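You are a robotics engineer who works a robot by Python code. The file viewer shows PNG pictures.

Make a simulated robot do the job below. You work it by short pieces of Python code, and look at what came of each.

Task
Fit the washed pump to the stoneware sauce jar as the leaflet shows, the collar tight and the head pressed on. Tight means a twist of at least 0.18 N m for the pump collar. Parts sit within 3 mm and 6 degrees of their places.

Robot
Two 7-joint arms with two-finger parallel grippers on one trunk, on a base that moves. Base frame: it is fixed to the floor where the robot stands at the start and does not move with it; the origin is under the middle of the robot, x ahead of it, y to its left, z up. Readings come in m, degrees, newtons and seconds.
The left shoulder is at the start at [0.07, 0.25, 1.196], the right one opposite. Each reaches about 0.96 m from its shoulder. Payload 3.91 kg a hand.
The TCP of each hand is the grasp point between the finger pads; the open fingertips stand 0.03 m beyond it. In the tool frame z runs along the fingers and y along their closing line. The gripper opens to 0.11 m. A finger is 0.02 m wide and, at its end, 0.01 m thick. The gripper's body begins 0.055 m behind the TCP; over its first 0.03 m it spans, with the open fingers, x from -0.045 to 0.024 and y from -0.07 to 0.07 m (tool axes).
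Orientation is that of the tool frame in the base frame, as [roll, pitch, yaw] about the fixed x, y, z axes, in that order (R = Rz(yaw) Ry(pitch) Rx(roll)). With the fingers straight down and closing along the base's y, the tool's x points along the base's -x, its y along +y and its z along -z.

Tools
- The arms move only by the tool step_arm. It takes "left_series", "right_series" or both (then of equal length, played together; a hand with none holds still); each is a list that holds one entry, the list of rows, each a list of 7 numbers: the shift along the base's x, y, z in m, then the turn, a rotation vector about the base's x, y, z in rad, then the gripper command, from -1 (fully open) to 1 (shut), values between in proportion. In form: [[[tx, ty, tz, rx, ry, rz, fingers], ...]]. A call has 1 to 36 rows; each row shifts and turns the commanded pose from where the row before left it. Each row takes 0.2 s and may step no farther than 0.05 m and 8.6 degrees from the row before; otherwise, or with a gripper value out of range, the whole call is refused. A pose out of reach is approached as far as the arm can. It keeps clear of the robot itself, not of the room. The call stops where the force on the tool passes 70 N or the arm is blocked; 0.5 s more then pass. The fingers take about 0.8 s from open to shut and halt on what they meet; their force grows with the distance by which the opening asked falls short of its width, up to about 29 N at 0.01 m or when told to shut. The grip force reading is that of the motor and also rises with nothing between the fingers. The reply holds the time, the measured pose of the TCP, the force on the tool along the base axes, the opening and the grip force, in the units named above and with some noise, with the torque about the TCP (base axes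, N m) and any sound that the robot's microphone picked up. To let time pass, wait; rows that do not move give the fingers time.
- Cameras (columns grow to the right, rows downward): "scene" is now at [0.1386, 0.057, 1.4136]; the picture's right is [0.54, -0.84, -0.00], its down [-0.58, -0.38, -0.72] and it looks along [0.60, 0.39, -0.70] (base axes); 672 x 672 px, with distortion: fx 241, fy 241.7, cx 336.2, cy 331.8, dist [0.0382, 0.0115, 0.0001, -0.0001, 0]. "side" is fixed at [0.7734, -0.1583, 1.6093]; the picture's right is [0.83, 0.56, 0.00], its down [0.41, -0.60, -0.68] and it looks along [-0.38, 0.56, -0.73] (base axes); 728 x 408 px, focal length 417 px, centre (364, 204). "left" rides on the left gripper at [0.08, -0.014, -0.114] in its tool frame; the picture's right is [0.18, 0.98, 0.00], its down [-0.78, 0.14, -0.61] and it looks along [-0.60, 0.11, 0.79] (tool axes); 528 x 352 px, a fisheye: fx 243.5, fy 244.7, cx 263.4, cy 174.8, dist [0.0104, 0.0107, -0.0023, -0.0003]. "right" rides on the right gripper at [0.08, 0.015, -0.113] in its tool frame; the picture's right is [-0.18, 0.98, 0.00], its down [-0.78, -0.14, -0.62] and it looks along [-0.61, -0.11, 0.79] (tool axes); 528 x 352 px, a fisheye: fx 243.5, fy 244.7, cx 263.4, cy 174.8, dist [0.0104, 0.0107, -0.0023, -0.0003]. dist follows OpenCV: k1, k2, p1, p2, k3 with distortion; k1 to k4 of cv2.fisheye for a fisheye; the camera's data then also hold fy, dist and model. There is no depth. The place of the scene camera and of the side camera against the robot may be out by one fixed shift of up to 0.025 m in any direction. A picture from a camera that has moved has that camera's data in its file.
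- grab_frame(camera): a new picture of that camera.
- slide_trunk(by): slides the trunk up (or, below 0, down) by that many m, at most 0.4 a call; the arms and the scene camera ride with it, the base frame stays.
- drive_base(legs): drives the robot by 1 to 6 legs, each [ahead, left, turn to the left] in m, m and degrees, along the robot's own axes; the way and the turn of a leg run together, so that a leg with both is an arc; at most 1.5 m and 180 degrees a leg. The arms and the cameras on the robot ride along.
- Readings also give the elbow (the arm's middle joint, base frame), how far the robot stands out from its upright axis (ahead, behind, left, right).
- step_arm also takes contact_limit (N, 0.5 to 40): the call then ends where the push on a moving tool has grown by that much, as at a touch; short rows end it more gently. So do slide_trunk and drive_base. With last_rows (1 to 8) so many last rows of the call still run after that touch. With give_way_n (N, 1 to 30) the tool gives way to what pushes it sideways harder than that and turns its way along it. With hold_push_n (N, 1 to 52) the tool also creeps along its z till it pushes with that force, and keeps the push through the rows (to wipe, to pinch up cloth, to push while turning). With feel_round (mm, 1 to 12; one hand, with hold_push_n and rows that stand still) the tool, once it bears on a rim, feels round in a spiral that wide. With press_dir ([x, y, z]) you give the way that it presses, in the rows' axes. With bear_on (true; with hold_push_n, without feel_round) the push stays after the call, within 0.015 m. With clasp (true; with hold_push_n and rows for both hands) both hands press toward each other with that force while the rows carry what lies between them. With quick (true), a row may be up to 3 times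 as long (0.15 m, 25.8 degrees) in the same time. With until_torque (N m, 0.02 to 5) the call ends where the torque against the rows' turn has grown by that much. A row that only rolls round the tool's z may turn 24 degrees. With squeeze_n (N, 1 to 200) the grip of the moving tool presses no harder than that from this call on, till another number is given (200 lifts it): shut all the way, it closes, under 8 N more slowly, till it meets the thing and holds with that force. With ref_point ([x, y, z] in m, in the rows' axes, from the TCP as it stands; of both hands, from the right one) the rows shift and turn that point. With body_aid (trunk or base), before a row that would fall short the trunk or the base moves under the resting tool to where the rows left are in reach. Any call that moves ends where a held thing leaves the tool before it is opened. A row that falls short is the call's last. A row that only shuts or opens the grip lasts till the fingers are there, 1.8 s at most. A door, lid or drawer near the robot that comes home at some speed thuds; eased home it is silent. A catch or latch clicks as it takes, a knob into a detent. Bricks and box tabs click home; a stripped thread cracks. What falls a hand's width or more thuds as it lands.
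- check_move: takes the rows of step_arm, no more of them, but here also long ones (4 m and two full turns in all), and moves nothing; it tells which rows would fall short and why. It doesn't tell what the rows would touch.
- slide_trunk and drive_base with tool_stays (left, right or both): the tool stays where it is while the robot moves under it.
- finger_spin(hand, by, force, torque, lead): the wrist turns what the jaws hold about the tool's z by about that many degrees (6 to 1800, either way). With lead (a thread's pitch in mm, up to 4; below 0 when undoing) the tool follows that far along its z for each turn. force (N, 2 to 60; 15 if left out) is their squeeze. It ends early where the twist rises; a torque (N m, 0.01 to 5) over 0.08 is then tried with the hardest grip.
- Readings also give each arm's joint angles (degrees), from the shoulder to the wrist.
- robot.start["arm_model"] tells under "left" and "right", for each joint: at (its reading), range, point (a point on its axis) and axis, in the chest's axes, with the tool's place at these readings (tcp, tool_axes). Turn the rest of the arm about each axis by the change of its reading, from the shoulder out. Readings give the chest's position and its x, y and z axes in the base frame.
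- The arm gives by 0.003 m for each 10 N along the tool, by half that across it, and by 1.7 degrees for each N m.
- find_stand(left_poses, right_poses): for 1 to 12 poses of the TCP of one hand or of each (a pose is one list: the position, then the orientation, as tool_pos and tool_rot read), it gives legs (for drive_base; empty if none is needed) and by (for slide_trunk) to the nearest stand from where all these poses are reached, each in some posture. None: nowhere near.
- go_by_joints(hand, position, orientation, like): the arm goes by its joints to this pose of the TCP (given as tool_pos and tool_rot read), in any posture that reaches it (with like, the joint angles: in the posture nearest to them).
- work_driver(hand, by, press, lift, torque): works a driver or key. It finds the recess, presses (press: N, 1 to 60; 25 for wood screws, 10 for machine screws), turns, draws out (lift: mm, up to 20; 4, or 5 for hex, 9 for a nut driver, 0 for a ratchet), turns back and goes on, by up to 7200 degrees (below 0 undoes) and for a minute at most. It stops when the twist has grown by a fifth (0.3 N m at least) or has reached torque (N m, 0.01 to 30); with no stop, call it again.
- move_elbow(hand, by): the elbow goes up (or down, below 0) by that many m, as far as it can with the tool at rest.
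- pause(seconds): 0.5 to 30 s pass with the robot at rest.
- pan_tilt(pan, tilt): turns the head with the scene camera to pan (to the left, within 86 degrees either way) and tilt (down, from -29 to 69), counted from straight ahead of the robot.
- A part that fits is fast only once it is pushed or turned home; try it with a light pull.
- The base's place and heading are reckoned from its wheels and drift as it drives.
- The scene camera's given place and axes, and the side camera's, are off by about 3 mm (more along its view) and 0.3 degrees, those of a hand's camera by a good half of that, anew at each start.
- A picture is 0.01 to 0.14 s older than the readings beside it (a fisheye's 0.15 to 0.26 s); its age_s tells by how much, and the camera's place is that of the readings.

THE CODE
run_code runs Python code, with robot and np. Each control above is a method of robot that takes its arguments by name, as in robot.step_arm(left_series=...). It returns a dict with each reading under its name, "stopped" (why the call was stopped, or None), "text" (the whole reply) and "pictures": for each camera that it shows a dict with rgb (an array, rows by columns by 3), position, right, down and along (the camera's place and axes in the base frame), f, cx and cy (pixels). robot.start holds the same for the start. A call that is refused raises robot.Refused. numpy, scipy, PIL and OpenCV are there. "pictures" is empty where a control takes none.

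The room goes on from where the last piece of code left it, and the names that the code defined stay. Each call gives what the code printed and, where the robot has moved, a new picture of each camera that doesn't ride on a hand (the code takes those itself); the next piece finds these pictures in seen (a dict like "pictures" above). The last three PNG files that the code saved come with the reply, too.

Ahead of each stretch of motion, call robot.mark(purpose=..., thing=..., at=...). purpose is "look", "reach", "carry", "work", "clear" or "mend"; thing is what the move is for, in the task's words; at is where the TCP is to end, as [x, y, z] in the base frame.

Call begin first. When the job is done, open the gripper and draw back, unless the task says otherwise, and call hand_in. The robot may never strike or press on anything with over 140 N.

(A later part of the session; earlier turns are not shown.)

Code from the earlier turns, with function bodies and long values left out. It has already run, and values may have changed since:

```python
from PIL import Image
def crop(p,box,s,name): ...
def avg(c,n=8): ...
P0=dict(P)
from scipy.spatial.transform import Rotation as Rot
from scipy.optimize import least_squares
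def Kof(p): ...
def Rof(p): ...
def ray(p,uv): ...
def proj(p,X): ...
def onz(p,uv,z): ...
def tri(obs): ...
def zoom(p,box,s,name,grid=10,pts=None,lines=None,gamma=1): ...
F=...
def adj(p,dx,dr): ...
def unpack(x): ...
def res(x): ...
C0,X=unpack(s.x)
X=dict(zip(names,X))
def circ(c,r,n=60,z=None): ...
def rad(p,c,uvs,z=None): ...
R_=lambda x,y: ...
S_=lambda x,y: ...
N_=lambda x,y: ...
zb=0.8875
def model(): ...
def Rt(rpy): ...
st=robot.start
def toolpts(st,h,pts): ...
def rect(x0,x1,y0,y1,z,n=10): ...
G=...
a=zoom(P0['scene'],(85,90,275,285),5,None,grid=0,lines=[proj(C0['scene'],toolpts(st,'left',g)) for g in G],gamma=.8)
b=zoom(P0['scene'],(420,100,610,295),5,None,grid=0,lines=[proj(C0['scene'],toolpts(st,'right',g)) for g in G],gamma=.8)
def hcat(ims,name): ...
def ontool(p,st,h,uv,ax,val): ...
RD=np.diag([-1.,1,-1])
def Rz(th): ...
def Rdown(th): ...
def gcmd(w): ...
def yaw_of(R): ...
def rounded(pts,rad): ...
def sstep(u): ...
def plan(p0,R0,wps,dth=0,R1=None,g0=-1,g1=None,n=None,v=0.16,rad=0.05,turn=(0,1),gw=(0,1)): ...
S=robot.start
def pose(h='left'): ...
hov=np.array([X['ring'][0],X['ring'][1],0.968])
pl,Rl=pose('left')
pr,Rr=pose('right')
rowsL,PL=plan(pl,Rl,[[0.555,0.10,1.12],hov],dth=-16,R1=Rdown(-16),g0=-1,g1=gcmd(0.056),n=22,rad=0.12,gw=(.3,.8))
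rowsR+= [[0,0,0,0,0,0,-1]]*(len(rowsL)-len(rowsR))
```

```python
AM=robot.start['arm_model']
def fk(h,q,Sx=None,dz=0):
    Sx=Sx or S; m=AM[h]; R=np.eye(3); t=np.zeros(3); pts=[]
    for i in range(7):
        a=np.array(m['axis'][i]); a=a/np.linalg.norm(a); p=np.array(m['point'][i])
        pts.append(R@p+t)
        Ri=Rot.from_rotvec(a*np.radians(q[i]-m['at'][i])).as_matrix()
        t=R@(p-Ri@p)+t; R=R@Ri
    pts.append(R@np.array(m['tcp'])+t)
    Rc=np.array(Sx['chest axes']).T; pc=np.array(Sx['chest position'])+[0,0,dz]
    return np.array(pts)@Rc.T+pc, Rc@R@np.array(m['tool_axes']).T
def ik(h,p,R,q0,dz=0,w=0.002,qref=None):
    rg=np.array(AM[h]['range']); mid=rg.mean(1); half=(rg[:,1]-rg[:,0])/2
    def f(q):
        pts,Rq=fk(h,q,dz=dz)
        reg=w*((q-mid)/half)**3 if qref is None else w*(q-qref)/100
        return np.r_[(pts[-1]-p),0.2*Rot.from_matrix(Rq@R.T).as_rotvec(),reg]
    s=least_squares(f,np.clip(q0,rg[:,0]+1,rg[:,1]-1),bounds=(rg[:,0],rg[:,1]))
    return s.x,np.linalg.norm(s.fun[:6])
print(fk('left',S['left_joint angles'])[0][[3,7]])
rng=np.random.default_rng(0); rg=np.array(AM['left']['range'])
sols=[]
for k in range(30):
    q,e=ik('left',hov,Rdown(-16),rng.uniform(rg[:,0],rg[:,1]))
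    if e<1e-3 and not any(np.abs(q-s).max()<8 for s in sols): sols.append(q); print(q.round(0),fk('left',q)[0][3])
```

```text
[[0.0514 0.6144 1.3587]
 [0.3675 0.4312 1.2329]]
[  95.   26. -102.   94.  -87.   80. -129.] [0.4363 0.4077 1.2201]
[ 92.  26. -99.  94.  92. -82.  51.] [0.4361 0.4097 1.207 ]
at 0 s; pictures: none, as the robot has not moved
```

```python
J=X['jar']
tests=[('ring',X['ring'][:2],.92,-16),('jar',J[:2],1.05,-16),('barrel',X['barrel'][:2],1.045,0),('barrel up',X['barrel'][:2],1.12,0),('jar hi',J[:2],1.2,0),('ball',X['ball'][:2],.925,-55),('jar',J[:2],1.07,-55),('spring',X['spring'][:2],.945,0),('piston',X['piston'][:2],.98,0),('jar',J[:2],1.15,0),('collar',X['collar'][:2],.92,0),('head',X['head'][:2],.92,20),('jar',J[:2],1.12,-70),('jar',J[:2],1.12,-160)]
for dz in (0,0.08):
  for q0 in sols[1:]:
    q=q0.copy(); print('dz',dz)
    for n,xy,z,th in tests:
        q,e=ik('left',np.r_[xy,z],Rdown(th),q,dz=dz); print(n,z,th,q.round(0),round(e,4),fk('left',q,dz=dz)[0][3])
# other paths from the present posture
for wp in ([[0.50,0.36,1.13],[0.575,0.10,1.08]],[[0.47,0.40,1.10],[0.575,0.10,1.06]],[[0.42,0.30,1.06],[0.56,0.09,1.03]],[[0.46,0.27,1.06],[0.575,0.09,1.03]],[[0.40,0.25,1.05],[0.56,0.09,1.02]]):
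    r_,_=plan(pl,Rl,wp+[hov],dth=-16,R1=Rdown(-16),g0=-1,g1=gcmd(0.056),n=22,rad=0.12,gw=(.3,.8))
    print(wp,robot.check_move(left_series=[r_],right_series=[rowsR])['text'])
```

```text
dz 0
ring 0.92 -16 [ 86.  26. -98.  93.  86. -81.  51.] 0.0 [0.4361 0.4079 1.1698]
jar 1.05 -16 [ 83.  86. -76. 118.  93. -97.  16.] 0.0 [0.1171 0.6468 1.1946]
barrel 1.045 0 [ 99.  25. -99.  81.  99. -87.  55.] 0.0 [0.4356 0.4008 1.2524]
barrel up 1.12 0 [ 107.   24. -100.   79.  106.  -91.   54.] 0.0 [0.4273 0.3946 1.3008]
jar hi 1.2 0 [ 121.   80.  -94.  111.  105. -113.   33.] 0.0 [0.1463 0.6397 1.24  ]
ball 0.925 -55 [ 85.  45. -95.  97.  85. -82.  -2.] 0.0 [0.3638 0.5193 1.1679]
jar 1.07 -55 [ 89.  86. -78. 117.  95. -99. -23.] 0.0 [0.1196 0.6465 1.1983]
spring 0.945 0 [ 86.  55. -94. 103.  86. -84.  48.] 0.0 [0.3146 0.5653 1.1777]
piston 0.98 0 [ 93.  34. -98.  90.  92. -84.  55.] 0.0 [0.4103 0.4588 1.2085]
jar 1.15 0 [ 110.   83.  -88.  114.  101. -108.   33.] 0.0 [0.1351 0.6435 1.2196]
collar 0.92 0 [ 85.  47. -96. 109.  83. -82.  63.] 0.0 [0.357  0.5263 1.1661]
head 0.92 20 [ 86.  36. -98. 103.  85. -81.  87.] 0.0 [0.4018 0.471  1.1694]
jar 1.12 -70 [ 102.   84.  -85.  116.   99. -105.  -37.] 0.0 [0.1286 0.645  1.2101]
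jar 1.12 -160 [ 102.   84.  -84.  116.   99. -105. -127.] 0.0 [0.1286 0.645  1.2097]
dz 0.08
ring 0.92 -16 [ 76.  25. -95.  89.  78. -79.  50.] 0.0 [0.429 0.401 1.186]
jar 1.05 -16 [ 64.  86. -69. 118.  86. -87.  16.] 0.0 [0.1147 0.6469 1.2615]
barrel 1.045 0 [ 91.  25. -97.  81.  91. -84.  56.] 0.0 [0.4397 0.4016 1.2763]
barrel up 1.12 0 [ 99.  25. -98.  81.  99. -87.  55.] 0.0 [0.436 0.401 1.329]
jar hi 1.2 0 [ 102.   84.  -85.  115.   99. -105.   33.] 0.0 [0.1286 0.645  1.2901]
ball 0.925 -55 [ 74.  44. -91.  94.  78. -79.  -4.] 0.0 [0.3608 0.5109 1.1921]
jar 1.07 -55 [ 69.  86. -70. 118.  88. -89. -23.] 0.0 [0.1141 0.647  1.265 ]
spring 0.945 0 [ 74.  53. -90. 100.  79. -79.  48.] 0.0 [0.3143 0.5585 1.2068]
piston 0.98 0 [ 83.  34. -95.  88.  84. -81.  55.] 0.0 [0.4101 0.4548 1.2306]
jar 1.15 0 [ 89.  86. -78. 117.  95. -99.  32.] 0.0 [0.1197 0.6465 1.2783]
collar 0.92 0 [ 73.  45. -93. 105.  74. -79.  62.] 0.0 [0.352  0.5188 1.1872]
head 0.92 20 [ 75.  35. -95.  99.  75. -79.  86.] 0.0 [0.395  0.4643 1.1856]
jar 1.12 -70 [ 81.  86. -75. 118.  92. -96. -38.] 0.0 [0.1161 0.6469 1.273 ]
jar 1.12 -160 [  80.   86.  -74.  118.   92.  -96. -128.] 0.0 [0.116  0.6469 1.2729]
[[0.5, 0.36, 1.13], [0.575, 0.1, 1.08]] left hand would fall short: row 16, 17, 18, 19, 20, 21 (row 16: joint 1, 2 at its end (1 is at the shoulder); short by 0.025 m and 1.0 degrees; another posture of the arm reaches the last pose; with body_aid the robot looks for a place from which the rows are in reach)
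[[0.47, 0.4, 1.1], [0.575, 0.1, 1.06]] left hand would fall short: row 16, 17, 18, 19, 20, 21 (row 16: joint 1, 2 at its end (1 is at the shoulder); short by 0.011 m and 0.0 degrees; another posture of the arm reaches the last pose; with body_aid the robot looks for a place from which the rows are in reach)
[[0.42, 0.3, 1.06], [0.56, 0.09, 1.03]] left hand would fall short: row 16, 17, 18, 19, 20, 21 (row 16: joint 1, 2 at its end (1 is at the shoulder); short by 0.007 m and 0.0 degrees; another posture of the arm reaches the last pose; with body_aid the robot looks for a place from which the rows are in reach)
[[0.46, 0.27, 1.06], [0.575, 0.09, 1.03]] left hand would fall short: row 16, 17, 18, 19, 20, 21 (row 16: joint 1, 2 at its end (1 is at the shoulder); short by 0.009 m and 0.0 degrees; another posture of the arm reaches the last pose; with body_aid the robot looks for a place from which the rows are in reach)
[[0.4, 0.25, 1.05], [0.56, 0.09, 1.02]] left hand would fall short: row 16, 17, 18, 19, 20, 21 (row 16: joint 1, 2 at its end (1 is at the shoulder); short by 0.008 m and 0.0 degrees; another posture of the arm reaches the last pose; with body_aid the robot looks for a place from which the rows are in reach)
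at 0 s; pictures: scene, side
```

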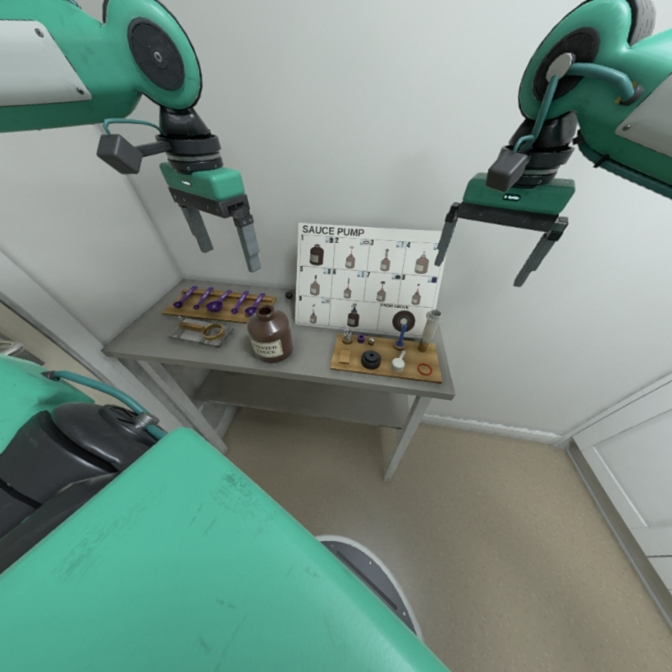

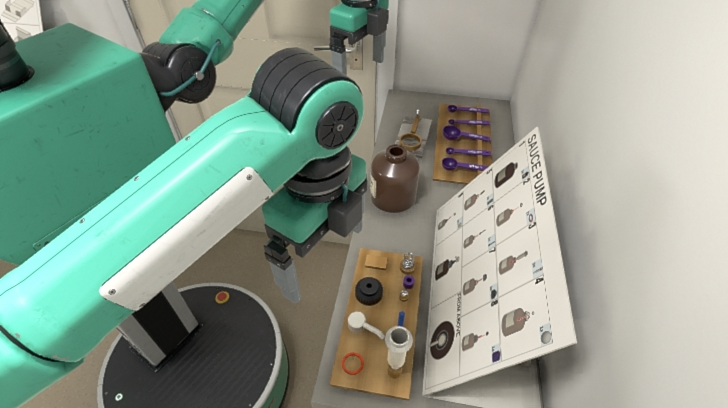

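```python
q0=np.array(S['left_joint angles'])
for tgt in ([0.59,0.076,1.10],[0.585,0.075,1.04],[0.59,0.076,0.99]):
    q1,e=ik('left',np.array(tgt),Rdown(-16),sols[1]); print(tgt,q1.round(0))
    for u in np.linspace(0,1,11):
        pts,R=fk('left',q0+(q1-q0)*u); print('  ',round(u,1),pts[-1],pts[3],R[:,2].round(2))
```

```text
[0.59, 0.076, 1.1] [107.  26. -99.  94. 105. -87.  50.]
   0.0 [0.3675 0.4312 1.2329] [0.0514 0.6144 1.3587] [ 0.  0. -1.]
   0.1 [0.3804 0.4536 1.2035] [0.0488 0.636  1.2971] [ 0.04 -0.16 -0.99]
   0.2 [0.4029 0.4561 1.1694] [0.0659 0.6474 1.2379] [ 0.05 -0.31 -0.95]
   0.3 [0.4337 0.4376 1.137 ] [0.101  0.6484 1.1874] [ 0.04 -0.43 -0.9 ]
   0.4 [0.4691 0.3997 1.1117] [0.1501 0.6389 1.1509] [ 0.   -0.51 -0.86]
   0.5 [0.5037 0.3463 1.0958] [0.2081 0.6195 1.1322] [-0.05 -0.54 -0.84]
   0.6 [0.5328 0.2834 1.0888] [0.2688 0.5909 1.1332] [-0.1  -0.52 -0.85]
   0.7 [0.5538 0.2182 1.0879] [0.3258 0.554  1.1536] [-0.14 -0.46 -0.88]
   0.8 [0.5676 0.158  1.09  ] [0.3733 0.51   1.1911] [-0.14 -0.34 -0.93]
   0.9 [0.578  0.1091 1.0935] [0.4065 0.4602 1.242 ] [-0.1  -0.19 -0.98]
   1.0 [0.59  0.076 1.1  ] [0.4223 0.4062 1.3012] [ 0. -0. -1.]
[0.585, 0.075, 1.04] [101.  27. -99.  96.  99. -85.  52.]
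   0.0 [0.3675 0.4312 1.2329] [0.0514 0.6144 1.3587] [ 0.  0. -1.]
   0.1 [0.3814 0.4538 1.1995] [0.0497 0.6359 1.2977] [ 0.03 -0.15 -0.99]
   0.2 [0.404  0.4566 1.1609] [0.0664 0.6473 1.2387] [ 0.04 -0.29 -0.96]
   0.3 [0.4341 0.4383 1.1234] [0.0999 0.6484 1.1874] [ 0.03 -0.4  -0.91]
   0.4 [0.4683 0.4005 1.092 ] [0.1468 0.6393 1.1485] [ 0.   -0.48 -0.88]
   0.5 [0.5016 0.347  1.0694] [0.2028 0.6203 1.1258] [-0.05 -0.51 -0.86]
   0.6 [0.5296 0.284  1.0554] [0.2622 0.5922 1.121 ] [-0.1  -0.5  -0.86]
   0.7 [0.5499 0.2185 1.0476] [0.3196 0.5559 1.1345] [-0.13 -0.43 -0.89]
   0.8 [0.5632 0.1579 1.0431] [0.3695 0.5126 1.1646] [-0.14 -0.32 -0.94]
   0.9 [0.5731 0.1087 1.0401] [0.4074 0.4635 1.2083] [-0.09 -0.18 -0.98]
   1.0 [0.585 0.075 1.04 ] [0.4301 0.4101 1.2613] [ 0. -0. -1.]
[0.59, 0.076, 0.99] [ 95.  26. -99.  95.  94. -83.  52.]
   0.0 [0.3675 0.4312 1.2329] [0.0514 0.6144 1.3587] [ 0.  0. -1.]
   0.1 [0.3831 0.4554 1.1966] [0.0508 0.6359 1.2979] [ 0.03 -0.15 -0.99]
   0.2 [0.4065 0.4598 1.1541] [0.0673 0.6473 1.2387] [ 0.04 -0.28 -0.96]
   0.3 [0.4368 0.443  1.1116] [0.0997 0.6484 1.1864] [ 0.03 -0.39 -0.92]
   0.4 [0.4708 0.4062 1.0743] [0.145  0.6393 1.1453] [-0.   -0.46 -0.89]
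   0.5 [0.504  0.3533 1.0452] [0.1992 0.6203 1.119 ] [-0.05 -0.49 -0.87]
   0.6 [0.5323 0.2903 1.0246] [0.2575 0.5921 1.1093] [-0.1  -0.47 -0.87]
   0.7 [0.5531 0.2242 1.0107] [0.3148 0.5557 1.1168] [-0.13 -0.42 -0.9 ]
   0.8 [0.5671 0.1626 1.001 ] [0.3662 0.5123 1.1403] [-0.14 -0.31 -0.94]
   0.9 [0.5777 0.1118 0.9938] [0.4074 0.4632 1.1773] [-0.09 -0.17 -0.98]
   1.0 [0.59  0.076 0.99 ] [0.4351 0.4097 1.2243] [ 0. -0. -1.]
at 0 s; pictures: none, as the robot has not moved
```

```python
for uv in [(563,447),(610,525),(665,610),(420,418)]: print(uv,onz(C0['scene'],uv,0))
for uv in [(80,205),(3,155),(105,232)]: print(uv,onz(C0['right'],uv,0.9))
q,e=ik('right',np.array([0.55,-0.24,1.223]),Rdown(0),np.array(S['right_joint angles'])); print(q.round(),fk('right',q)[0][3])
rowsR,PR=plan(pr,Rr,[[0.55,-0.24,1.223]],n=9)
print(robot.check_move(right_series=[rowsR])['text'])
```

```text
(563, 447) [ 1.2785 -0.6763  0.    ]
(610, 525) [ 0.9964 -0.8178  0.    ]
(665, 610) [ 0.8044 -0.9172 -0.    ]
(420, 418) [1.0049 0.0107 0.    ]
(80, 205) [ 0.8451 -0.5765  0.9   ]
(3, 155) [ 0.5916 -0.824   0.9   ]
(105, 232) [ 0.9768 -0.5589  0.9   ]
[ 124.   45. -103.  100.  -65.   98. -127.] [ 0.3164 -0.5219  1.356 ]
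every row is in reach
at 0 s; pictures: scene, side
```

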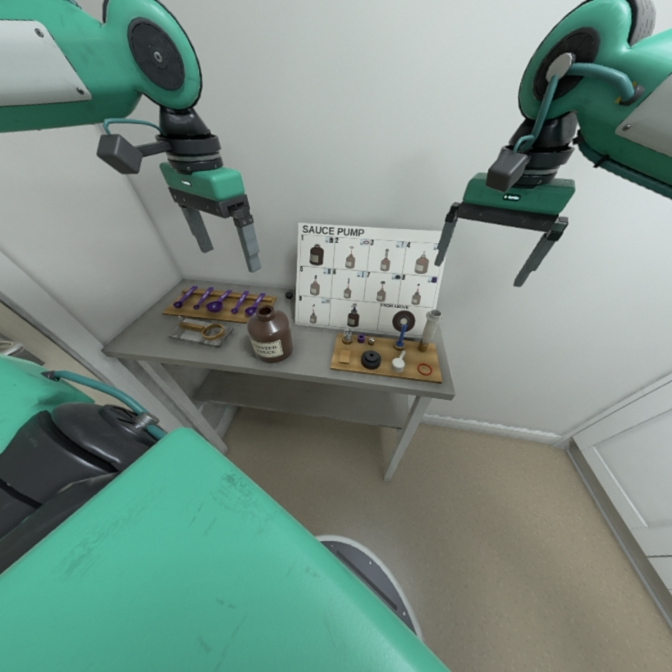

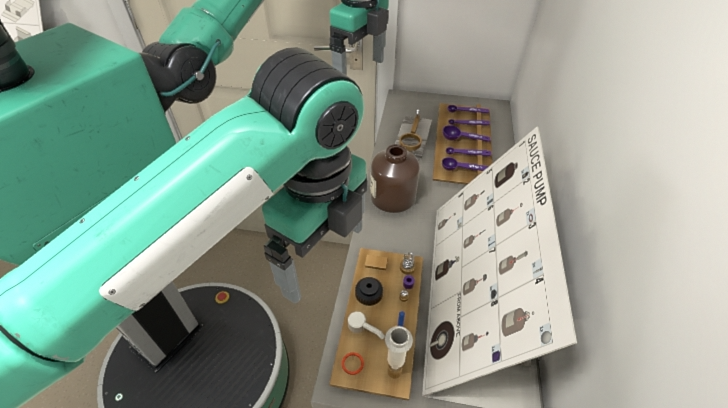

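```python
V={}
def snap(name,n=10,cam='left'):
    rs=[robot.grab_frame(camera=cam) for _ in range(n)]
    ps=[r['pictures'][cam] for r in rs]
    p=dict(ps[-1]); p['img']=np.mean([q['rgb'].astype(np.float32) for q in ps],0); p['rgb']=p['img'].round().astype(np.uint8)
    for k in ['position','right','down','along']: p[k]=np.mean([q[k] for q in ps],0)
    p['sd']=np.std([q['position'] for q in ps],0)
    if 'left_tool_pos' in rs[0]:
        p['tcp']=np.mean([r['left_tool_pos'] for r in rs],0)
        p['R']=Rot.from_matrix([Rt(r['left_tool_rot']) for r in rs]).mean().as_matrix()
        p['w']=np.mean([r['left_gripper_width'] for r in rs]); p['F']=np.mean([r['left_force'] for r in rs],0); p['T']=np.mean([r['left_torque'] for r in rs],0)
        p['sdt']=np.std([r['left_tool_pos'] for r in rs],0)
    else:
        p['tcp'],p['R']=pose(); p['w']=S['left_gripper_width']
    V[name]=p
    return p
p=snap('start'); print({k:v for k,v in p.items() if k not in('rgb','img')})
print(robot.grab_frame(camera='left')['text'])
robot.mark(purpose='clear',thing='right hand out of the way of the pump parts',at=[0.55,-0.24,1.223])
S=robot.step_arm(right_series=[rowsR]); print(S['stopped'],S['right_tool_pos'])
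tgt=[0.590,0.076,1.07]
q1,e=ik('left',np.array(tgt),Rdown(-16),sols[1])
robot.mark(purpose='reach',thing='pump gasket',at=[0.5955,0.0788,0.92])
S=robot.go_by_joints(hand='left',position=tgt,orientation=[180,0,164],like=[float(a) for a in q1])
print(S['text'])
p=snap('ring_hi'); crop(p,(0,0,528,352),2.5,'a.png')
```

```text
{'position': array([0.2927, 0.4205, 1.344 ]), 'right': array([-0.1789,  0.9838, -0.0016]), 'down': array([0.7755, 0.142 , 0.6151]), 'along': array([ 0.6055,  0.1088, -0.7884]), 'f': 243.5, 'cx': 263.4, 'cy': 174.8, 'fy': 244.7, 'dist': array([ 0.0104,  0.0107, -0.0023, -0.0003]), 'model': 'fisheye', 'age_s': 0.178, 'sd': array([0., 0., 0.]), 'tcp': array([0.3715, 0.434 , 1.2311]), 'R': array([[-1.    , -0.0017,  0.    ],
       [-0.0017,  1.    , -0.0035],
       [-0.    , -0.0035, -1.    ]]), 'w': 0.1099}
taken
Traceback (most recent call last):
  File "code14", line 21, in <module>
    S=robot.step_arm(right_series=[rowsR]); print(S['stopped'],S['right_tool_pos'])
Refused: row 5 steps farther than a row can; nothing moved
at 0 s; pictures: scene, side
```

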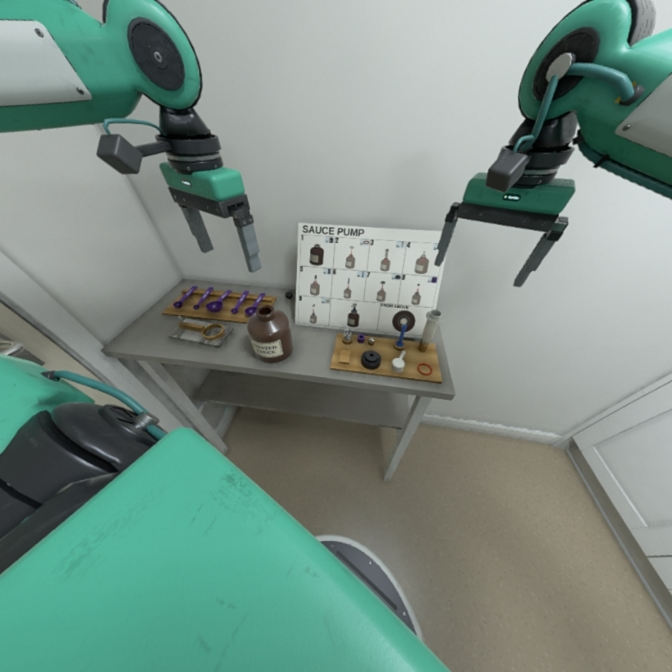

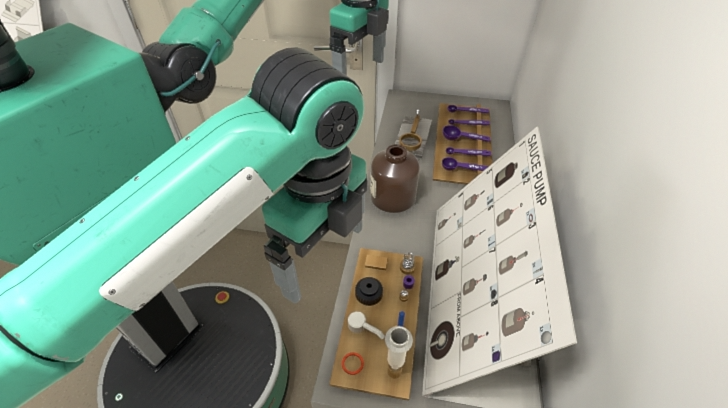

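```python
rowsR,PR=plan(pr,Rr,[[0.55,-0.24,1.223]],n=11)
robot.mark(purpose='clear',thing='right hand out of the way of the pump parts',at=[0.55,-0.24,1.223])
S=robot.step_arm(right_series=[rowsR]); print(S['stopped'],S['right_tool_pos'],S['left_tool_pos'],S['left_tool_rot'])
p=snap('start2'); print(p['position'])
tgt=[0.590,0.076,1.07]
q1,e=ik('left',np.array(tgt),Rdown(-16),sols[1])
robot.mark(purpose='reach',thing='pump gasket',at=[0.5955,0.0788,0.92])
S=robot.go_by_joints(hand='left',position=tgt,orientation=[180,0,164],like=[float(a) for a in q1])
print(S['text'])
p=snap('ring_hi'); crop(p,(0,0,528,352),2.5,'a.png')
for k,p in V.items(): print(k,p['R'].T@(p['position']-p['tcp']),Rot.from_matrix(p['R'].T@Rof(p)).as_rotvec(degrees=True),p['sd'])
```

```text
None [0.5483, -0.241, 1.2236] [0.3713, 0.4335, 1.2311] [-179.8, -0.1, -179.9]
[0.2926 0.4201 1.3441]
t: 7.8
left_tool_pos: [0.5917, 0.0758, 1.0696]
left_tool_rot: [-179.9, -0.1, 163.8]
left_force: [0.1, 0.6, 0.4]
left_torque: [-0.02, 0.0, -0.02]
left_gripper_width: 0.1099
left_grip_force: 0.0
left_joint angles: [102.1, 26.8, -96.3, 95.4, 100.6, -88.1, 51.7]
left_elbow: [0.4288, 0.4118, 1.2713]
right_tool_pos: [0.5474, -0.2423, 1.2237]
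right_tool_rot: [179.9, 0.0, 180.0]
right_force: [0.4, -0.2, -0.8]
right_torque: [0.01, -0.02, 0.07]
right_gripper_width: 0.11
right_grip_force: 0.1
right_joint angles: [114.1, 47.0, -88.7, 101.1, -69.9, 105.0, -123.0]
right_elbow: [0.3332, -0.5285, 1.3146]
trunk travel left (down, up): [-0.631, 0.309]
robot x, y, heading: [-0.0036, 0.0027, -0.0]
stands out: [0.642, 0.29, 0.483, 0.603]
chest position: [0.0045, 0.0004, 1.1961]
chest axes: [[1.0, 0.0, -0.0042], [0.0, 1.0, 0.0006], [0.0042, -0.0006, 1.0]]
head pan, tilt: [32.9, 43.8]
start [ 0.0788 -0.0138 -0.1129] [-31.6397 -26.3096  76.6845] [0. 0. 0.]
start2 [ 0.0789 -0.0137 -0.1128] [-31.6434 -26.3662  76.6713] [0. 0. 0.]
ring_hi [ 0.0818 -0.0141 -0.113 ] [-31.52   -26.3192  76.5464] [0. 0. 0.]
at 8 s; pictures: scene, side, a.png
```

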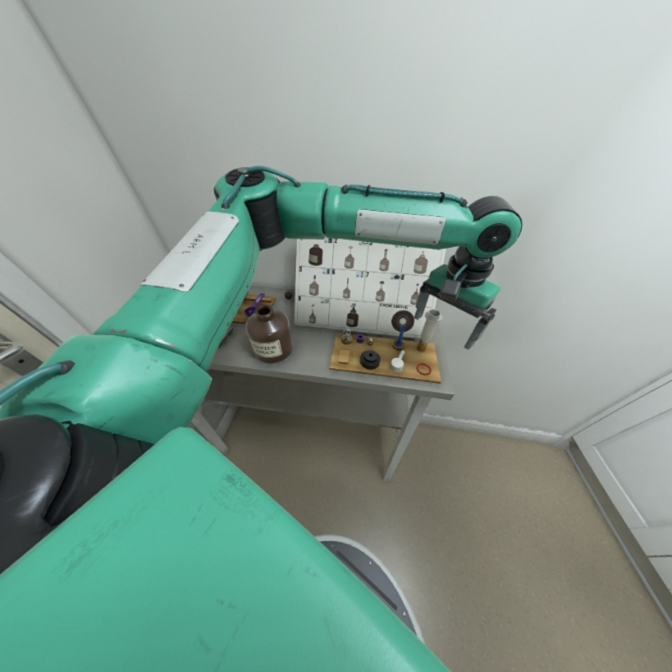

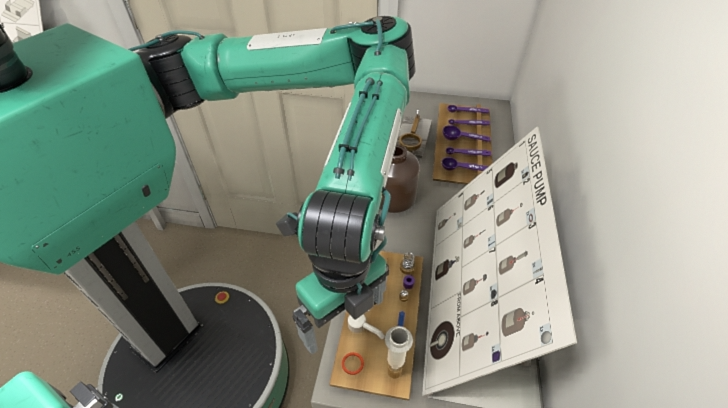

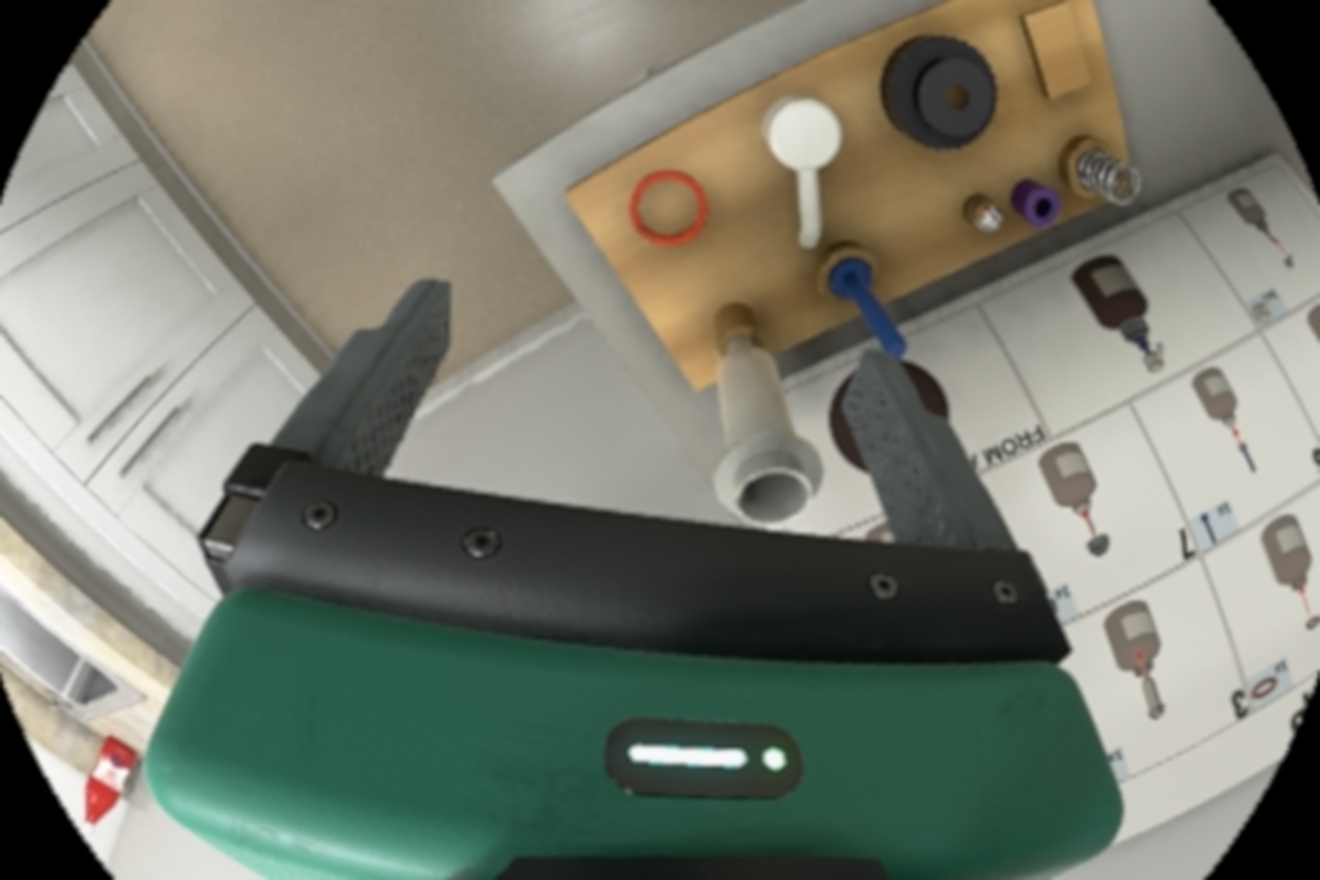

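```python
from scipy.ndimage import map_coordinates, gaussian_filter1d
def samp(p,uv):
    im=p.get('img'); im=p['rgb'].astype(np.float32) if im is None else im
    sh=uv.shape[:-1]; q=uv.reshape(-1,2)
    return np.stack([map_coordinates(im[...,k],[q[:,1],q[:,0]],order=1,mode='nearest') for k in range(3)],-1).reshape(*sh,3)
def edges(p,c,r,arcs=((0,360),),w=2.5,chan=(1,1,1),sign=0,mode='edge',step=6,thr=3):
    """image points of the edge near circle (c,r); arcs in base-frame degrees; sign +1: value grows outward"""
    t=np.radians(np.concatenate([np.arange(a,b,step) for a,b in arcs])); c=np.array(c,float)
    f=lambda t:proj(p,c+np.c_[r*np.cos(t),r*np.sin(t),0*t])
    uv=f(t); tg=f(t+.01)-f(t-.01); n=np.c_[tg[:,1],-tg[:,0]]; n/=np.linalg.norm(n,axis=1)[:,None]
    n*=np.sign(np.sum(n*(uv-proj(p,c)),1))[:,None]
    s=np.arange(-w-2,w+2.01,.1); v=samp(p,uv[:,None]+s[None,:,None]*n[:,None])@np.array(chan,float)/np.abs(chan).sum()
    if mode=='edge':
        g=gaussian_filter1d(v,6,axis=1,order=1)*10; g=np.abs(g) if sign==0 else g*sign
    else:
        g=gaussian_filter1d(v,10,axis=1); g=g-g.min(1,keepdims=True)
    m=np.abs(s)<=w; gi=g[:,m]; k=gi.argmax(1); ok=(k>0)&(k<m.sum()-1)&(gi.max(1)>thr)
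    return (uv+s[m][k][:,None]*n)[ok]
def cres(p,E,c,r):
    Q=onz(p,E,c[2]); d=Q[:,:2]-c[:2]; a=np.arctan2(d[:,1],d[:,0])
    f=lambda t:proj(p,np.array(c)+np.c_[r*np.cos(t),r*np.sin(t),0*t])
    uv=f(a); tg=f(a+.01)-f(a-.01); n=np.c_[tg[:,1],-tg[:,0]]; n/=np.linalg.norm(n,axis=1)[:,None]
    return np.sum((E-uv)*n,1)
def fitc(p,c,r,fixr=False,it=3,w=3,**kw):
    c=np.array(c,float)
    for i in range(it):
        E=edges(p,c,r,w=w if i==0 else min(w,2),**kw)
        f=lambda x:cres(p,E,np.r_[x[:2]/1e3,c[2]],r if fixr else x[2]/1e3)
        s=least_squares(f,np.r_[c[:2],r]*1e3,loss='soft_l1',f_scale=.2)
        c[:2]=s.x[:2]/1e3; r=r if fixr else s.x[2]/1e3
    return dict(c=c,r=r,E=E,rms=float(np.sqrt(np.mean(s.fun**2))),uv=proj(p,c))
def show(p,fits,box,s,name,gamma=1,extra=[]):
    return zoom(p,box,s,name,grid=0,pts=np.vstack([f['E'] for f in fits]) if fits else None,lines=[proj(p,circ(f['c'],f['r'])) for f in fits]+[proj(p,e) for e in extra],gamma=gamma)
p=V['ring_hi']
OB={}
SPEC={'ring':dict(r=.0168,mode='ridge',chan=(1,-1.3,0)),'head':dict(r=.0157,sign=-1,arcs=((45,200),(320,350)),chan=(0,0,1)),
'collar':dict(r=.0053,sign=-1,chan=(1,0,-1),thr=1),'purple':dict(r=.005,sign=1,chan=(1,0,1),thr=1),'barrel':dict(r=.0124,sign=1)}
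seed={'ring':(267.2,82.5),'head':(321.7,53),'collar':(382.5,38.5),'purple':(416,82.3),'barrel':(309,198)}
fits=[]
for n,uv in seed.items():
    f=fitc(p,onz(p,uv,X[n][2]),**SPEC[n]); fits.append(f); OB[('ring_hi',n)]=f['uv']
    print(n,f['c'],round(f['r'],4),round(f['rms'],2),len(f['E']),(f['c']-X[n])*1e3)
show(p,fits,(220,0,470,220),6,'a.png')
```

```text
ring [0.5951 0.0803 0.8908] 0.017 0.05 60 [-0.4122  1.4651  0.    ]
head [0.5592 0.1438 0.9113] 0.0162 0.12 31 [-1.3661  2.2645  0.    ]
collar [0.5398 0.2132 0.917 ] 0.0051 0.09 60 [-1.7813  3.2293  0.    ]
purple [0.5943 0.2744 0.9062] 0.0049 0.09 60 [-1.1002  4.4628  0.    ]
barrel [0.6647 0.1106 1.0232] 0.0123 0.22 60 [2.8243 2.72   0.    ]
at 8 s; pictures: a.png
```

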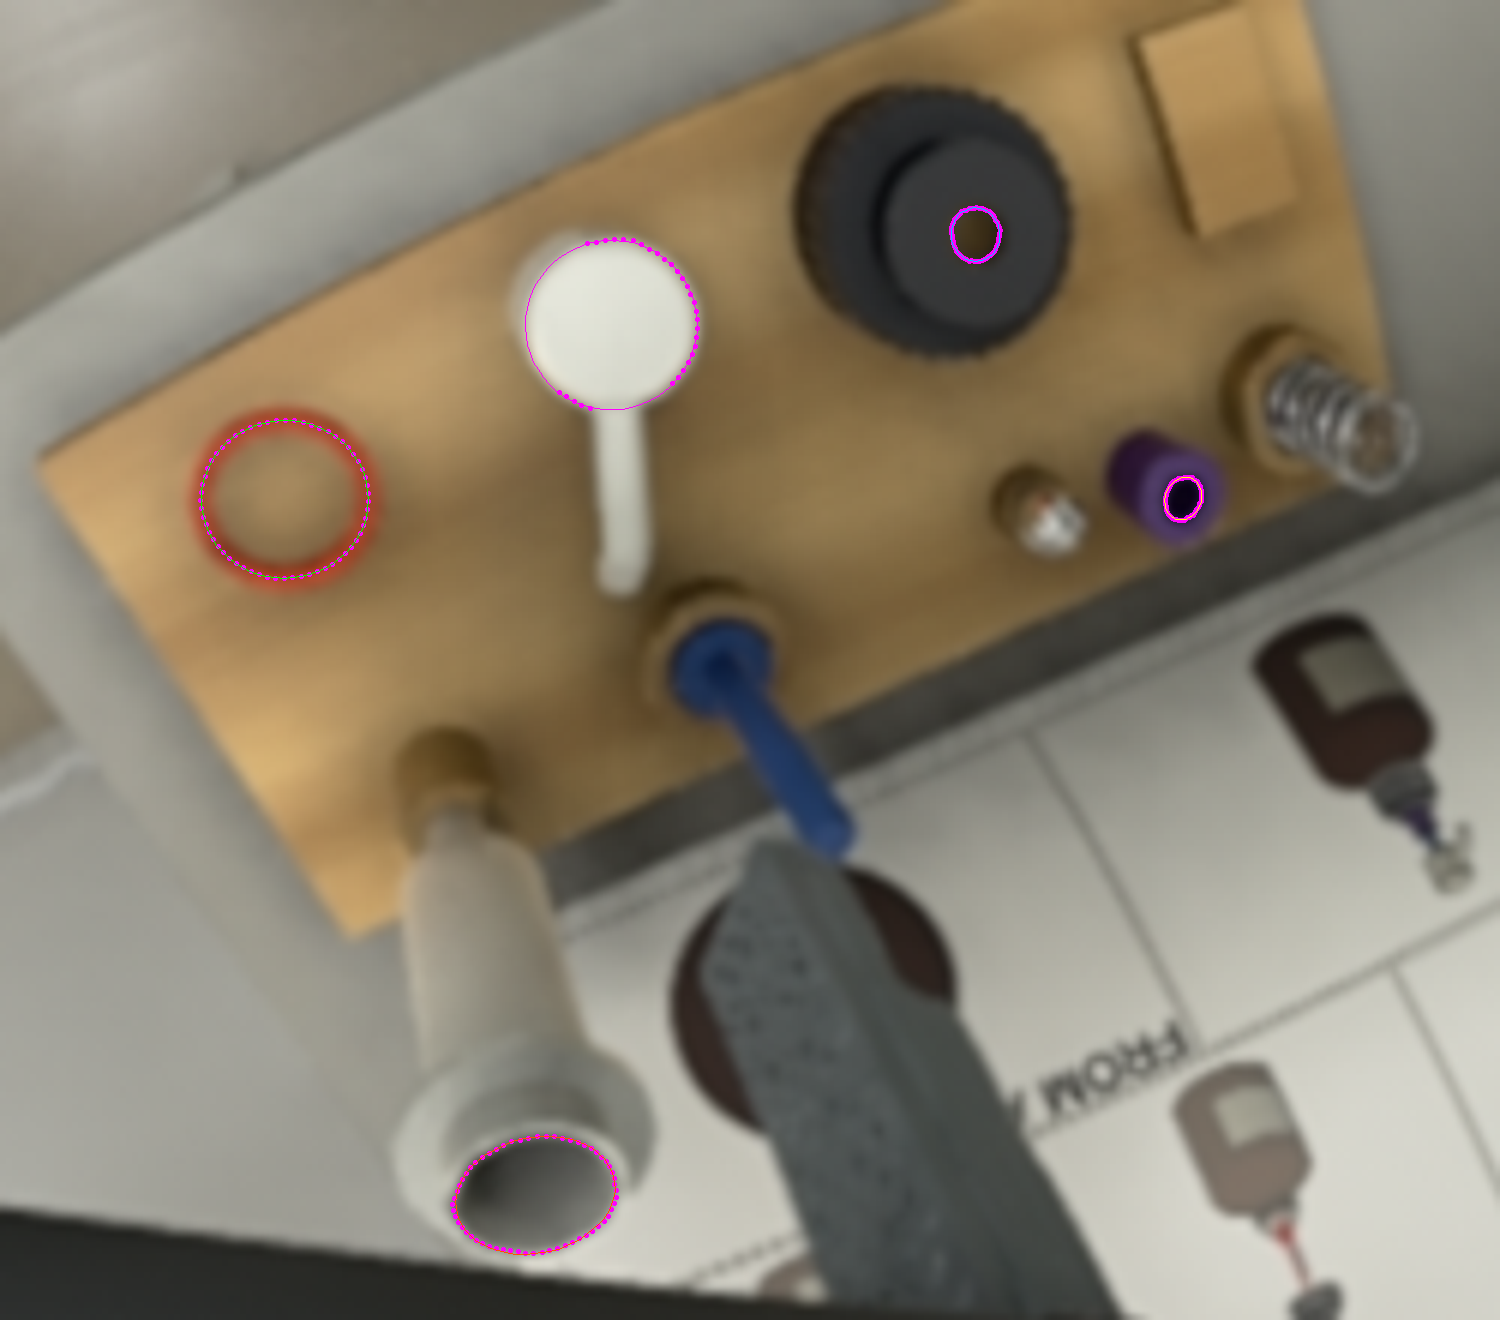

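```python
V['scene0']=P0['scene']; V['side0']=P0['side']; V['right0']=P0['right']
SG={}
for n in F:
    for c,uv in F[n].items():
        k=({'left':'start'}.get(c,c+'0'),n); OB[k]=np.array(uv); SG[k]=0.3 if n in('ring','head','collar','purple','barrel','jar') else 0.7
for n,q in {'FR':(36,462),'BR':(353,942),'piston':(828,833),'ball':(1052,520),'spring':(1378,443)}.items():
    OB[('ring_hi',n)]=np.array([220+q[0]/6-.5,q[1]/6-.5]); SG[('ring_hi',n)]=.7
FIX=['scene0','side0','right0']
def he(p,h,d=np.zeros(6)):
    R=Rof(p); q=adj(p,R@h[:3]+d[:3],R@h[3:6]+d[3:]); 
    return q
ZP={}
def BA(sv=0.0003,sa=0.04,verbose=True):
    global HE,C,X
    pn=sorted({k[1] for k in OB}); vn=sorted({k[0] for k in OB}-set(FIX))
    x0=np.r_[np.zeros(6+18+3+6*len(vn)),np.ravel([X[n] for n in pn])]
    byv={v:[k for k in OB if k[0]==v] for v in vn+FIX}
    def un(x):
        Cc={v:adj(V[v],x[6+6*i:9+6*i]+(x[24:27] if i<2 else 0),x[9+6*i:12+6*i]) for i,v in enumerate(FIX)}
        for i,v in enumerate(vn): Cc[v]=he(V[v],x[:6],x[27+6*i:33+6*i])
        return Cc,dict(zip(pn,x[27+6*len(vn):].reshape(-1,3)))
    def res(x):
        Cc,Xx=un(x); r=[]
        for v,ks in byv.items():
            r.append(((proj(Cc[v],np.array([Xx[k[1]] for k in ks]))-np.array([OB[k] for k in ks]))/np.array([SG.get(k,.25) for k in ks])[:,None]).ravel())
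        r+=[x[:3]/.0013,x[3:6]/np.radians(.17),x[24:27]/.015]
        for i in range(3):
            k=1 if i<2 else .6; r+=[x[6+6*i:9+6*i]/(.0022*k),x[9+6*i:12+6*i]/np.radians(.27*k)]
        d=x[27:27+6*len(vn)].reshape(-1,6); r+=[d[:,:3].ravel()/sv,d[:,3:].ravel()/np.radians(sa)]
        r.append(np.array([(Xx[n][2]-z)/s for n,(z,s) in ZP.items()]))
        return np.concatenate(r)
    s=least_squares(res,x0,x_scale=1e-3); Cc,Xx=un(s.x); C=Cc; X=dict(X); X.update(Xx); HE=s.x[:6]
    sd=np.sqrt(np.diag(np.linalg.inv(s.jac.T@s.jac)))
    print('cost',round(s.cost,1),'HE mm',HE[:3]*1e3,'deg',np.degrees(HE[3:]),'sd',sd[:3]*1e3,np.degrees(sd[3:6]),'shift',s.x[24:27])
    if verbose:
        for i,v in enumerate(vn): print('  ',v,(s.x[27+6*i:30+6*i]*1e3).round(2),np.degrees(s.x[30+6*i:33+6*i]).round(2),{k[1]:np.round(proj(C[v],X[k[1]])-OB[k],1).tolist() for k in byv[v]})
        for n,e in zip(pn,sd[27+6*len(vn):].reshape(-1,3)): print(n,X[n],(e*1e3).round(1))
BA()
```

```text
cost 11.1 HE mm [-0.5238 -0.844   1.7125] deg [-0.0231 -0.0129  0.1357] sd [1.0107 1.0455 1.0797] [0.1315 0.1022 0.0942] shift [ 0.0007  0.0095 -0.0075]
   ring_hi [ 0.03 -0.03 -0.1 ] [ 0.   -0.   -0.01] {'ring': [0.0, -0.1], 'head': [0.0, 0.1], 'collar': [0.0, 0.1], 'purple': [-0.1, 0.0], 'barrel': [-0.1, -0.1], 'FR': [-0.0, 0.5], 'BR': [-0.3, -0.0], 'piston': [0.1, 0.2], 'ball': [0.1, -0.2], 'spring': [0.2, -0.1]}
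   start [-0.01 -0.   -0.  ] [ 0. -0.  0.] {'ring': [0.1, 0.2], 'head': [-0.0, 0.0], 'collar': [-0.0, -0.2], 'spring': [-0.2, 0.3], 'FR': [0.1, -0.3], 'BL': [0.3, 0.4], 'FL': [-0.2, -0.2], 'jar': [-0.0, -0.1], 'lfBL': [-0.2, -0.1], 'spoon': [0.2, 0.4]}
BL [0.5851 0.347  0.8906] [1.6 1.7 2.2]
BR [0.7029 0.0853 0.8913] [1.7 1.3 2.3]
FL [0.4632 0.2923 0.8913] [1.6 1.6 2.2]
FR [0.5812 0.0311 0.8913] [1.4 1.2 2.3]
ball [0.6006 0.2408 0.9049] [1.5 1.7 2.6]
barrel [0.6602 0.109  1.0263] [1.4 1.1 1.4]
collar [0.54   0.2105 0.9202] [1.2 1.2 1.5]
head [0.559  0.1424 0.9143] [1.2 1.2 1.6]
jar [0.4381 0.4677 1.0235] [1.4 1.3 1.6]
lfBL [0.5471 0.4828 0.8887] [1.7 2.  2.3]
lfTL [0.684  0.5452 1.1437] [2.  3.  2.4]
piston [0.6336 0.1678 0.9737] [1.5 1.4 2. ]
purple [0.5935 0.2701 0.91  ] [1.3 1.4 1.7]
ring [0.594  0.08   0.8939] [1.3 1.1 1.8]
spoon [0.4541 0.741  0.9114] [2.  3.3 3.4]
spring [0.5721 0.3038 0.9316] [1.4 1.6 1.8]
at 8 s; pictures: none, as the robot has not moved
```

```python
G_=-1.0
def brief():
    print('t',S['t'],'stop',S['stopped'],'pos',S['left_tool_pos'],'rot',S['left_tool_rot'],'F',S['left_force'],'T',S['left_torque'],'w',S['left_gripper_width'],'gf',S['left_grip_force'],'q',S['left_joint angles'],'chest',S['chest position'])
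    known=('t:','left_','right_','trunk','robot x','stands','chest','head pan')
    for l in S['text'].split('\n'):
        if not l.startswith(known): print('  >>',l)
def run(rows,**kw):
    global S,G_
    S=robot.step_arm(left_series=[rows],**kw); G_=rows[-1][6]; brief(); return S
def mk(wps,th=None,w=None,dth=None,**kw):
    p0,R0=pose(); 
    if th is not None and dth is None: dth=(th-yaw_of(R0)+180)%360-180
    return plan(p0,R0,wps,dth=dth or 0,R1=None if th is None else Rdown(th),g0=G_,g1=G_ if w is None else gcmd(w),**kw)
rows,_=mk([[0.592,0.077,1.0],[0.594,0.080,0.942]],th=-16,w=0.054,n=9,gw=(0,.6))
run(rows)
p=snap('ring_lo'); crop(p,(0,0,528,352),2.5,'a.png')
print(p['R'].T@(p['position']-p['tcp']),Rot.from_matrix(p['R'].T@Rof(p)).as_rotvec(degrees=True))
```

```text
t 10.1 stop None pos [0.5926, 0.0806, 0.941] rot [179.8, 0.0, 164.2] F [-0.6, -0.6, -0.5] T [0.0, 0.02, 0.02] w 0.0542 gf 0.0 q [92.1, 26.5, -101.9, 95.4, 90.5, -78.9, 52.9] chest [0.0045, 0.0002, 1.1957]
  >> left joints allow a turn about the tool's z of: [220.0, -120.0]
[ 0.08   -0.0149 -0.1133] [-31.5447 -26.445   76.6185]
at 10 s; pictures: scene, side, a.png
```

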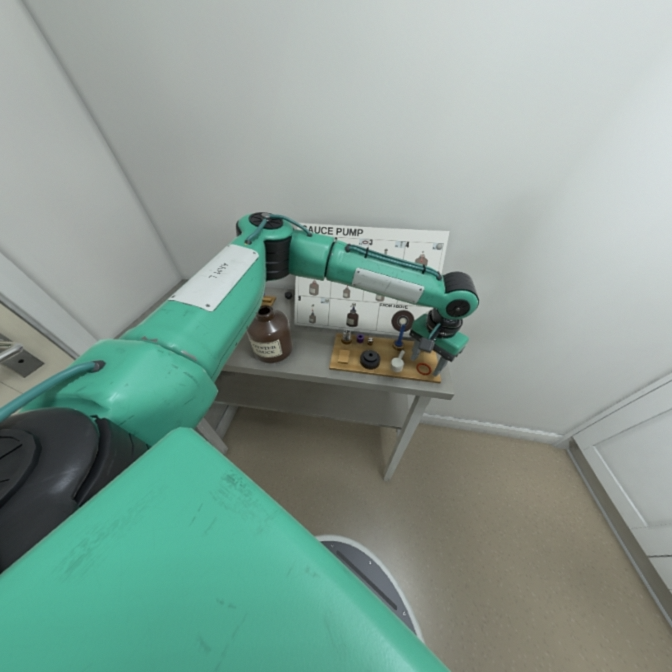

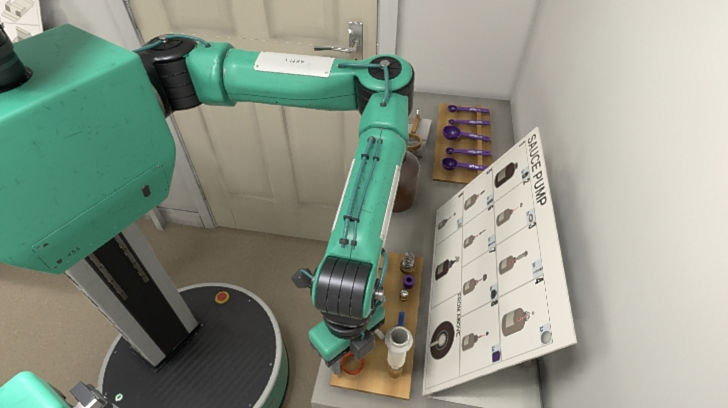

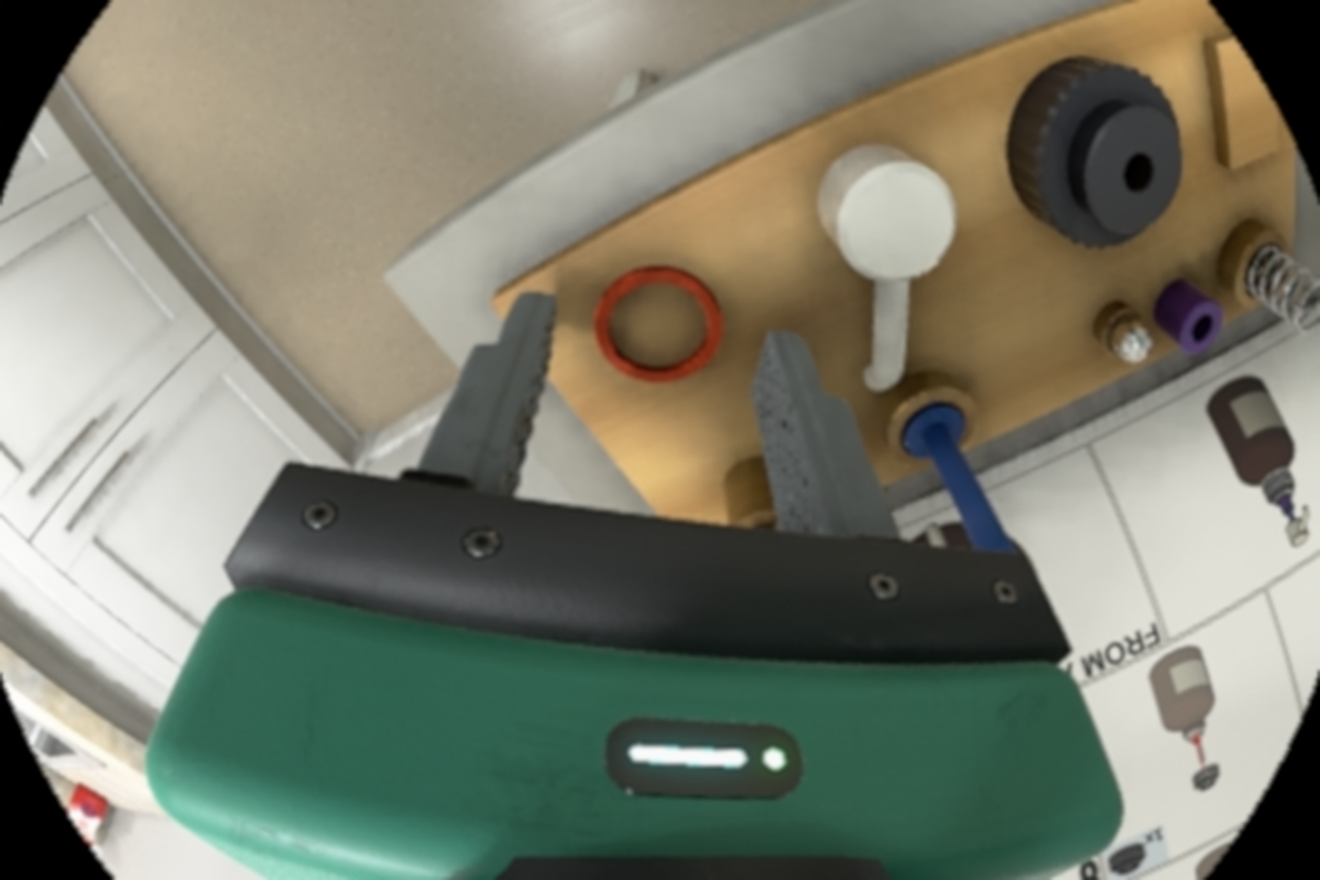

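```python
p=he(V['ring_lo'],HE); fits=[]
SPEC['collar']=dict(r=.0053,sign=1,chan=(0,0,1),thr=1)
SPEC['head']=dict(r=.016,sign=-1,arcs=((45,170),(340,355)),chan=(0,0,1))
for n in ['ring','head','collar','purple']:
    f=fitc(p,X[n],**SPEC[n]); fits.append(f); OB[('ring_lo',n)]=f['uv']
    print(n,f['c'],round(f['r'],4),round(f['rms'],2),len(f['E']),(f['c']-X[n])*1e3)
BA()
RTC=Rot.from_rotvec([-31.58,-26.36,76.63],degrees=True).as_matrix(); TC=np.array([0.08,-0.0142,-0.1133])
def tool_from_cam(p):
    R=Rof(p)@RTC.T; return p['position']-R@TC,R
def fingers(v):
    t,R=tool_from_cam(V[v]); w=V[v]['w']/2
    return [t+g@R.T for g in (rect(-.01,.01,w,w+.01,.03),rect(-.01,.01,-w-.01,-w,.03))]
show(C['ring_lo'],fits,(180,90,350,190),9,'a.png',extra=fingers('ring_lo'))
show(C['ring_hi'],[],(140,95,390,190),7,'b.png',extra=fingers('ring_hi'))
show(C['ring_lo'],fits,(320,10,528,200),7,'c.png')
print(tool_from_cam(V['ring_lo'])[0])
```

```text
ring [0.5946 0.079  0.8939] 0.0166 0.11 60 [ 0.6158 -1.0546  0.    ]
head [0.5596 0.1412 0.9143] 0.0157 0.46 24 [ 0.5557 -1.2339  0.    ]
collar [0.5414 0.2088 0.9202] 0.0052 0.07 60 [ 1.3855 -1.6586  0.    ]
purple [0.5943 0.2671 0.91  ] 0.0049 0.14 60 [ 0.7774 -3.0629  0.    ]
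cost 18.7 HE mm [-0.2523 -1.0316  1.647 ] deg [-0.1357 -0.0029  0.1361] sd [0.9986 1.0279 1.0697] [0.1087 0.0868 0.0914] shift [ 0.0013  0.0091 -0.0069]
   ring_hi [ 0.35 -0.38 -0.24] [-0.03 -0.02 -0.04] {'ring': [-0.0, -0.1], 'head': [0.1, -0.0], 'collar': [-0.0, 0.3], 'purple': [-0.3, 0.1], 'barrel': [-0.1, -0.1], 'FR': [0.0, 0.5], 'BR': [-0.3, -0.1], 'piston': [0.0, 0.2], 'ball': [0.0, -0.1], 'spring': [0.2, -0.0]}
   ring_lo [-0.3   0.31  0.18] [0.02 0.01 0.03] {'ring': [0.1, 0.0], 'head': [-0.0, 0.2], 'collar': [0.1, -0.2], 'purple': [0.2, -0.1]}
   start [-0.06  0.04 -0.04] [ 0.01  0.01 -0.  ] {'ring': [0.1, 0.1], 'head': [0.1, -0.1], 'collar': [-0.0, -0.1], 'spring': [-0.1, 0.2], 'FR': [0.1, -0.3], 'BL': [0.4, 0.3], 'FL': [-0.2, -0.2], 'jar': [0.0, -0.0], 'lfBL': [-0.2, -0.2], 'spoon': [0.2, 0.3]}
BL [0.5864 0.3474 0.8894] [1.5 1.6 2.1]
BR [0.7044 0.0849 0.8904] [1.6 1.3 2.2]
FL [0.4642 0.2925 0.89  ] [1.5 1.5 2.1]
FR [0.5823 0.0307 0.8903] [1.3 1.2 2.1]
ball [0.6019 0.241  0.9038] [1.4 1.7 2.5]
barrel [0.6614 0.1089 1.0257] [1.3 1.1 1.3]
collar [0.5412 0.2105 0.9194] [1.1 1.1 1.3]
head [0.5599 0.1424 0.9131] [1.1 1.1 1.4]
jar [0.439  0.4685 1.0225] [1.3 1.2 1.5]
lfBL [0.5484 0.4836 0.8874] [1.6 1.9 2.2]
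lfTL [0.6855 0.5462 1.143 ] [1.9 2.9 2.4]
piston [0.6348 0.1678 0.9728] [1.4 1.3 2. ]
purple [0.595  0.2706 0.9083] [1.2 1.3 1.3]
ring [0.5951 0.0796 0.8929] [1.2 1.1 1.5]
spoon [0.4552 0.7431 0.9095] [2.  3.2 3.4]
spring [0.5732 0.3041 0.9307] [1.4 1.5 1.7]
[0.5925 0.0798 0.941 ]
at 10 s; pictures: a.png, b.png, c.png
```

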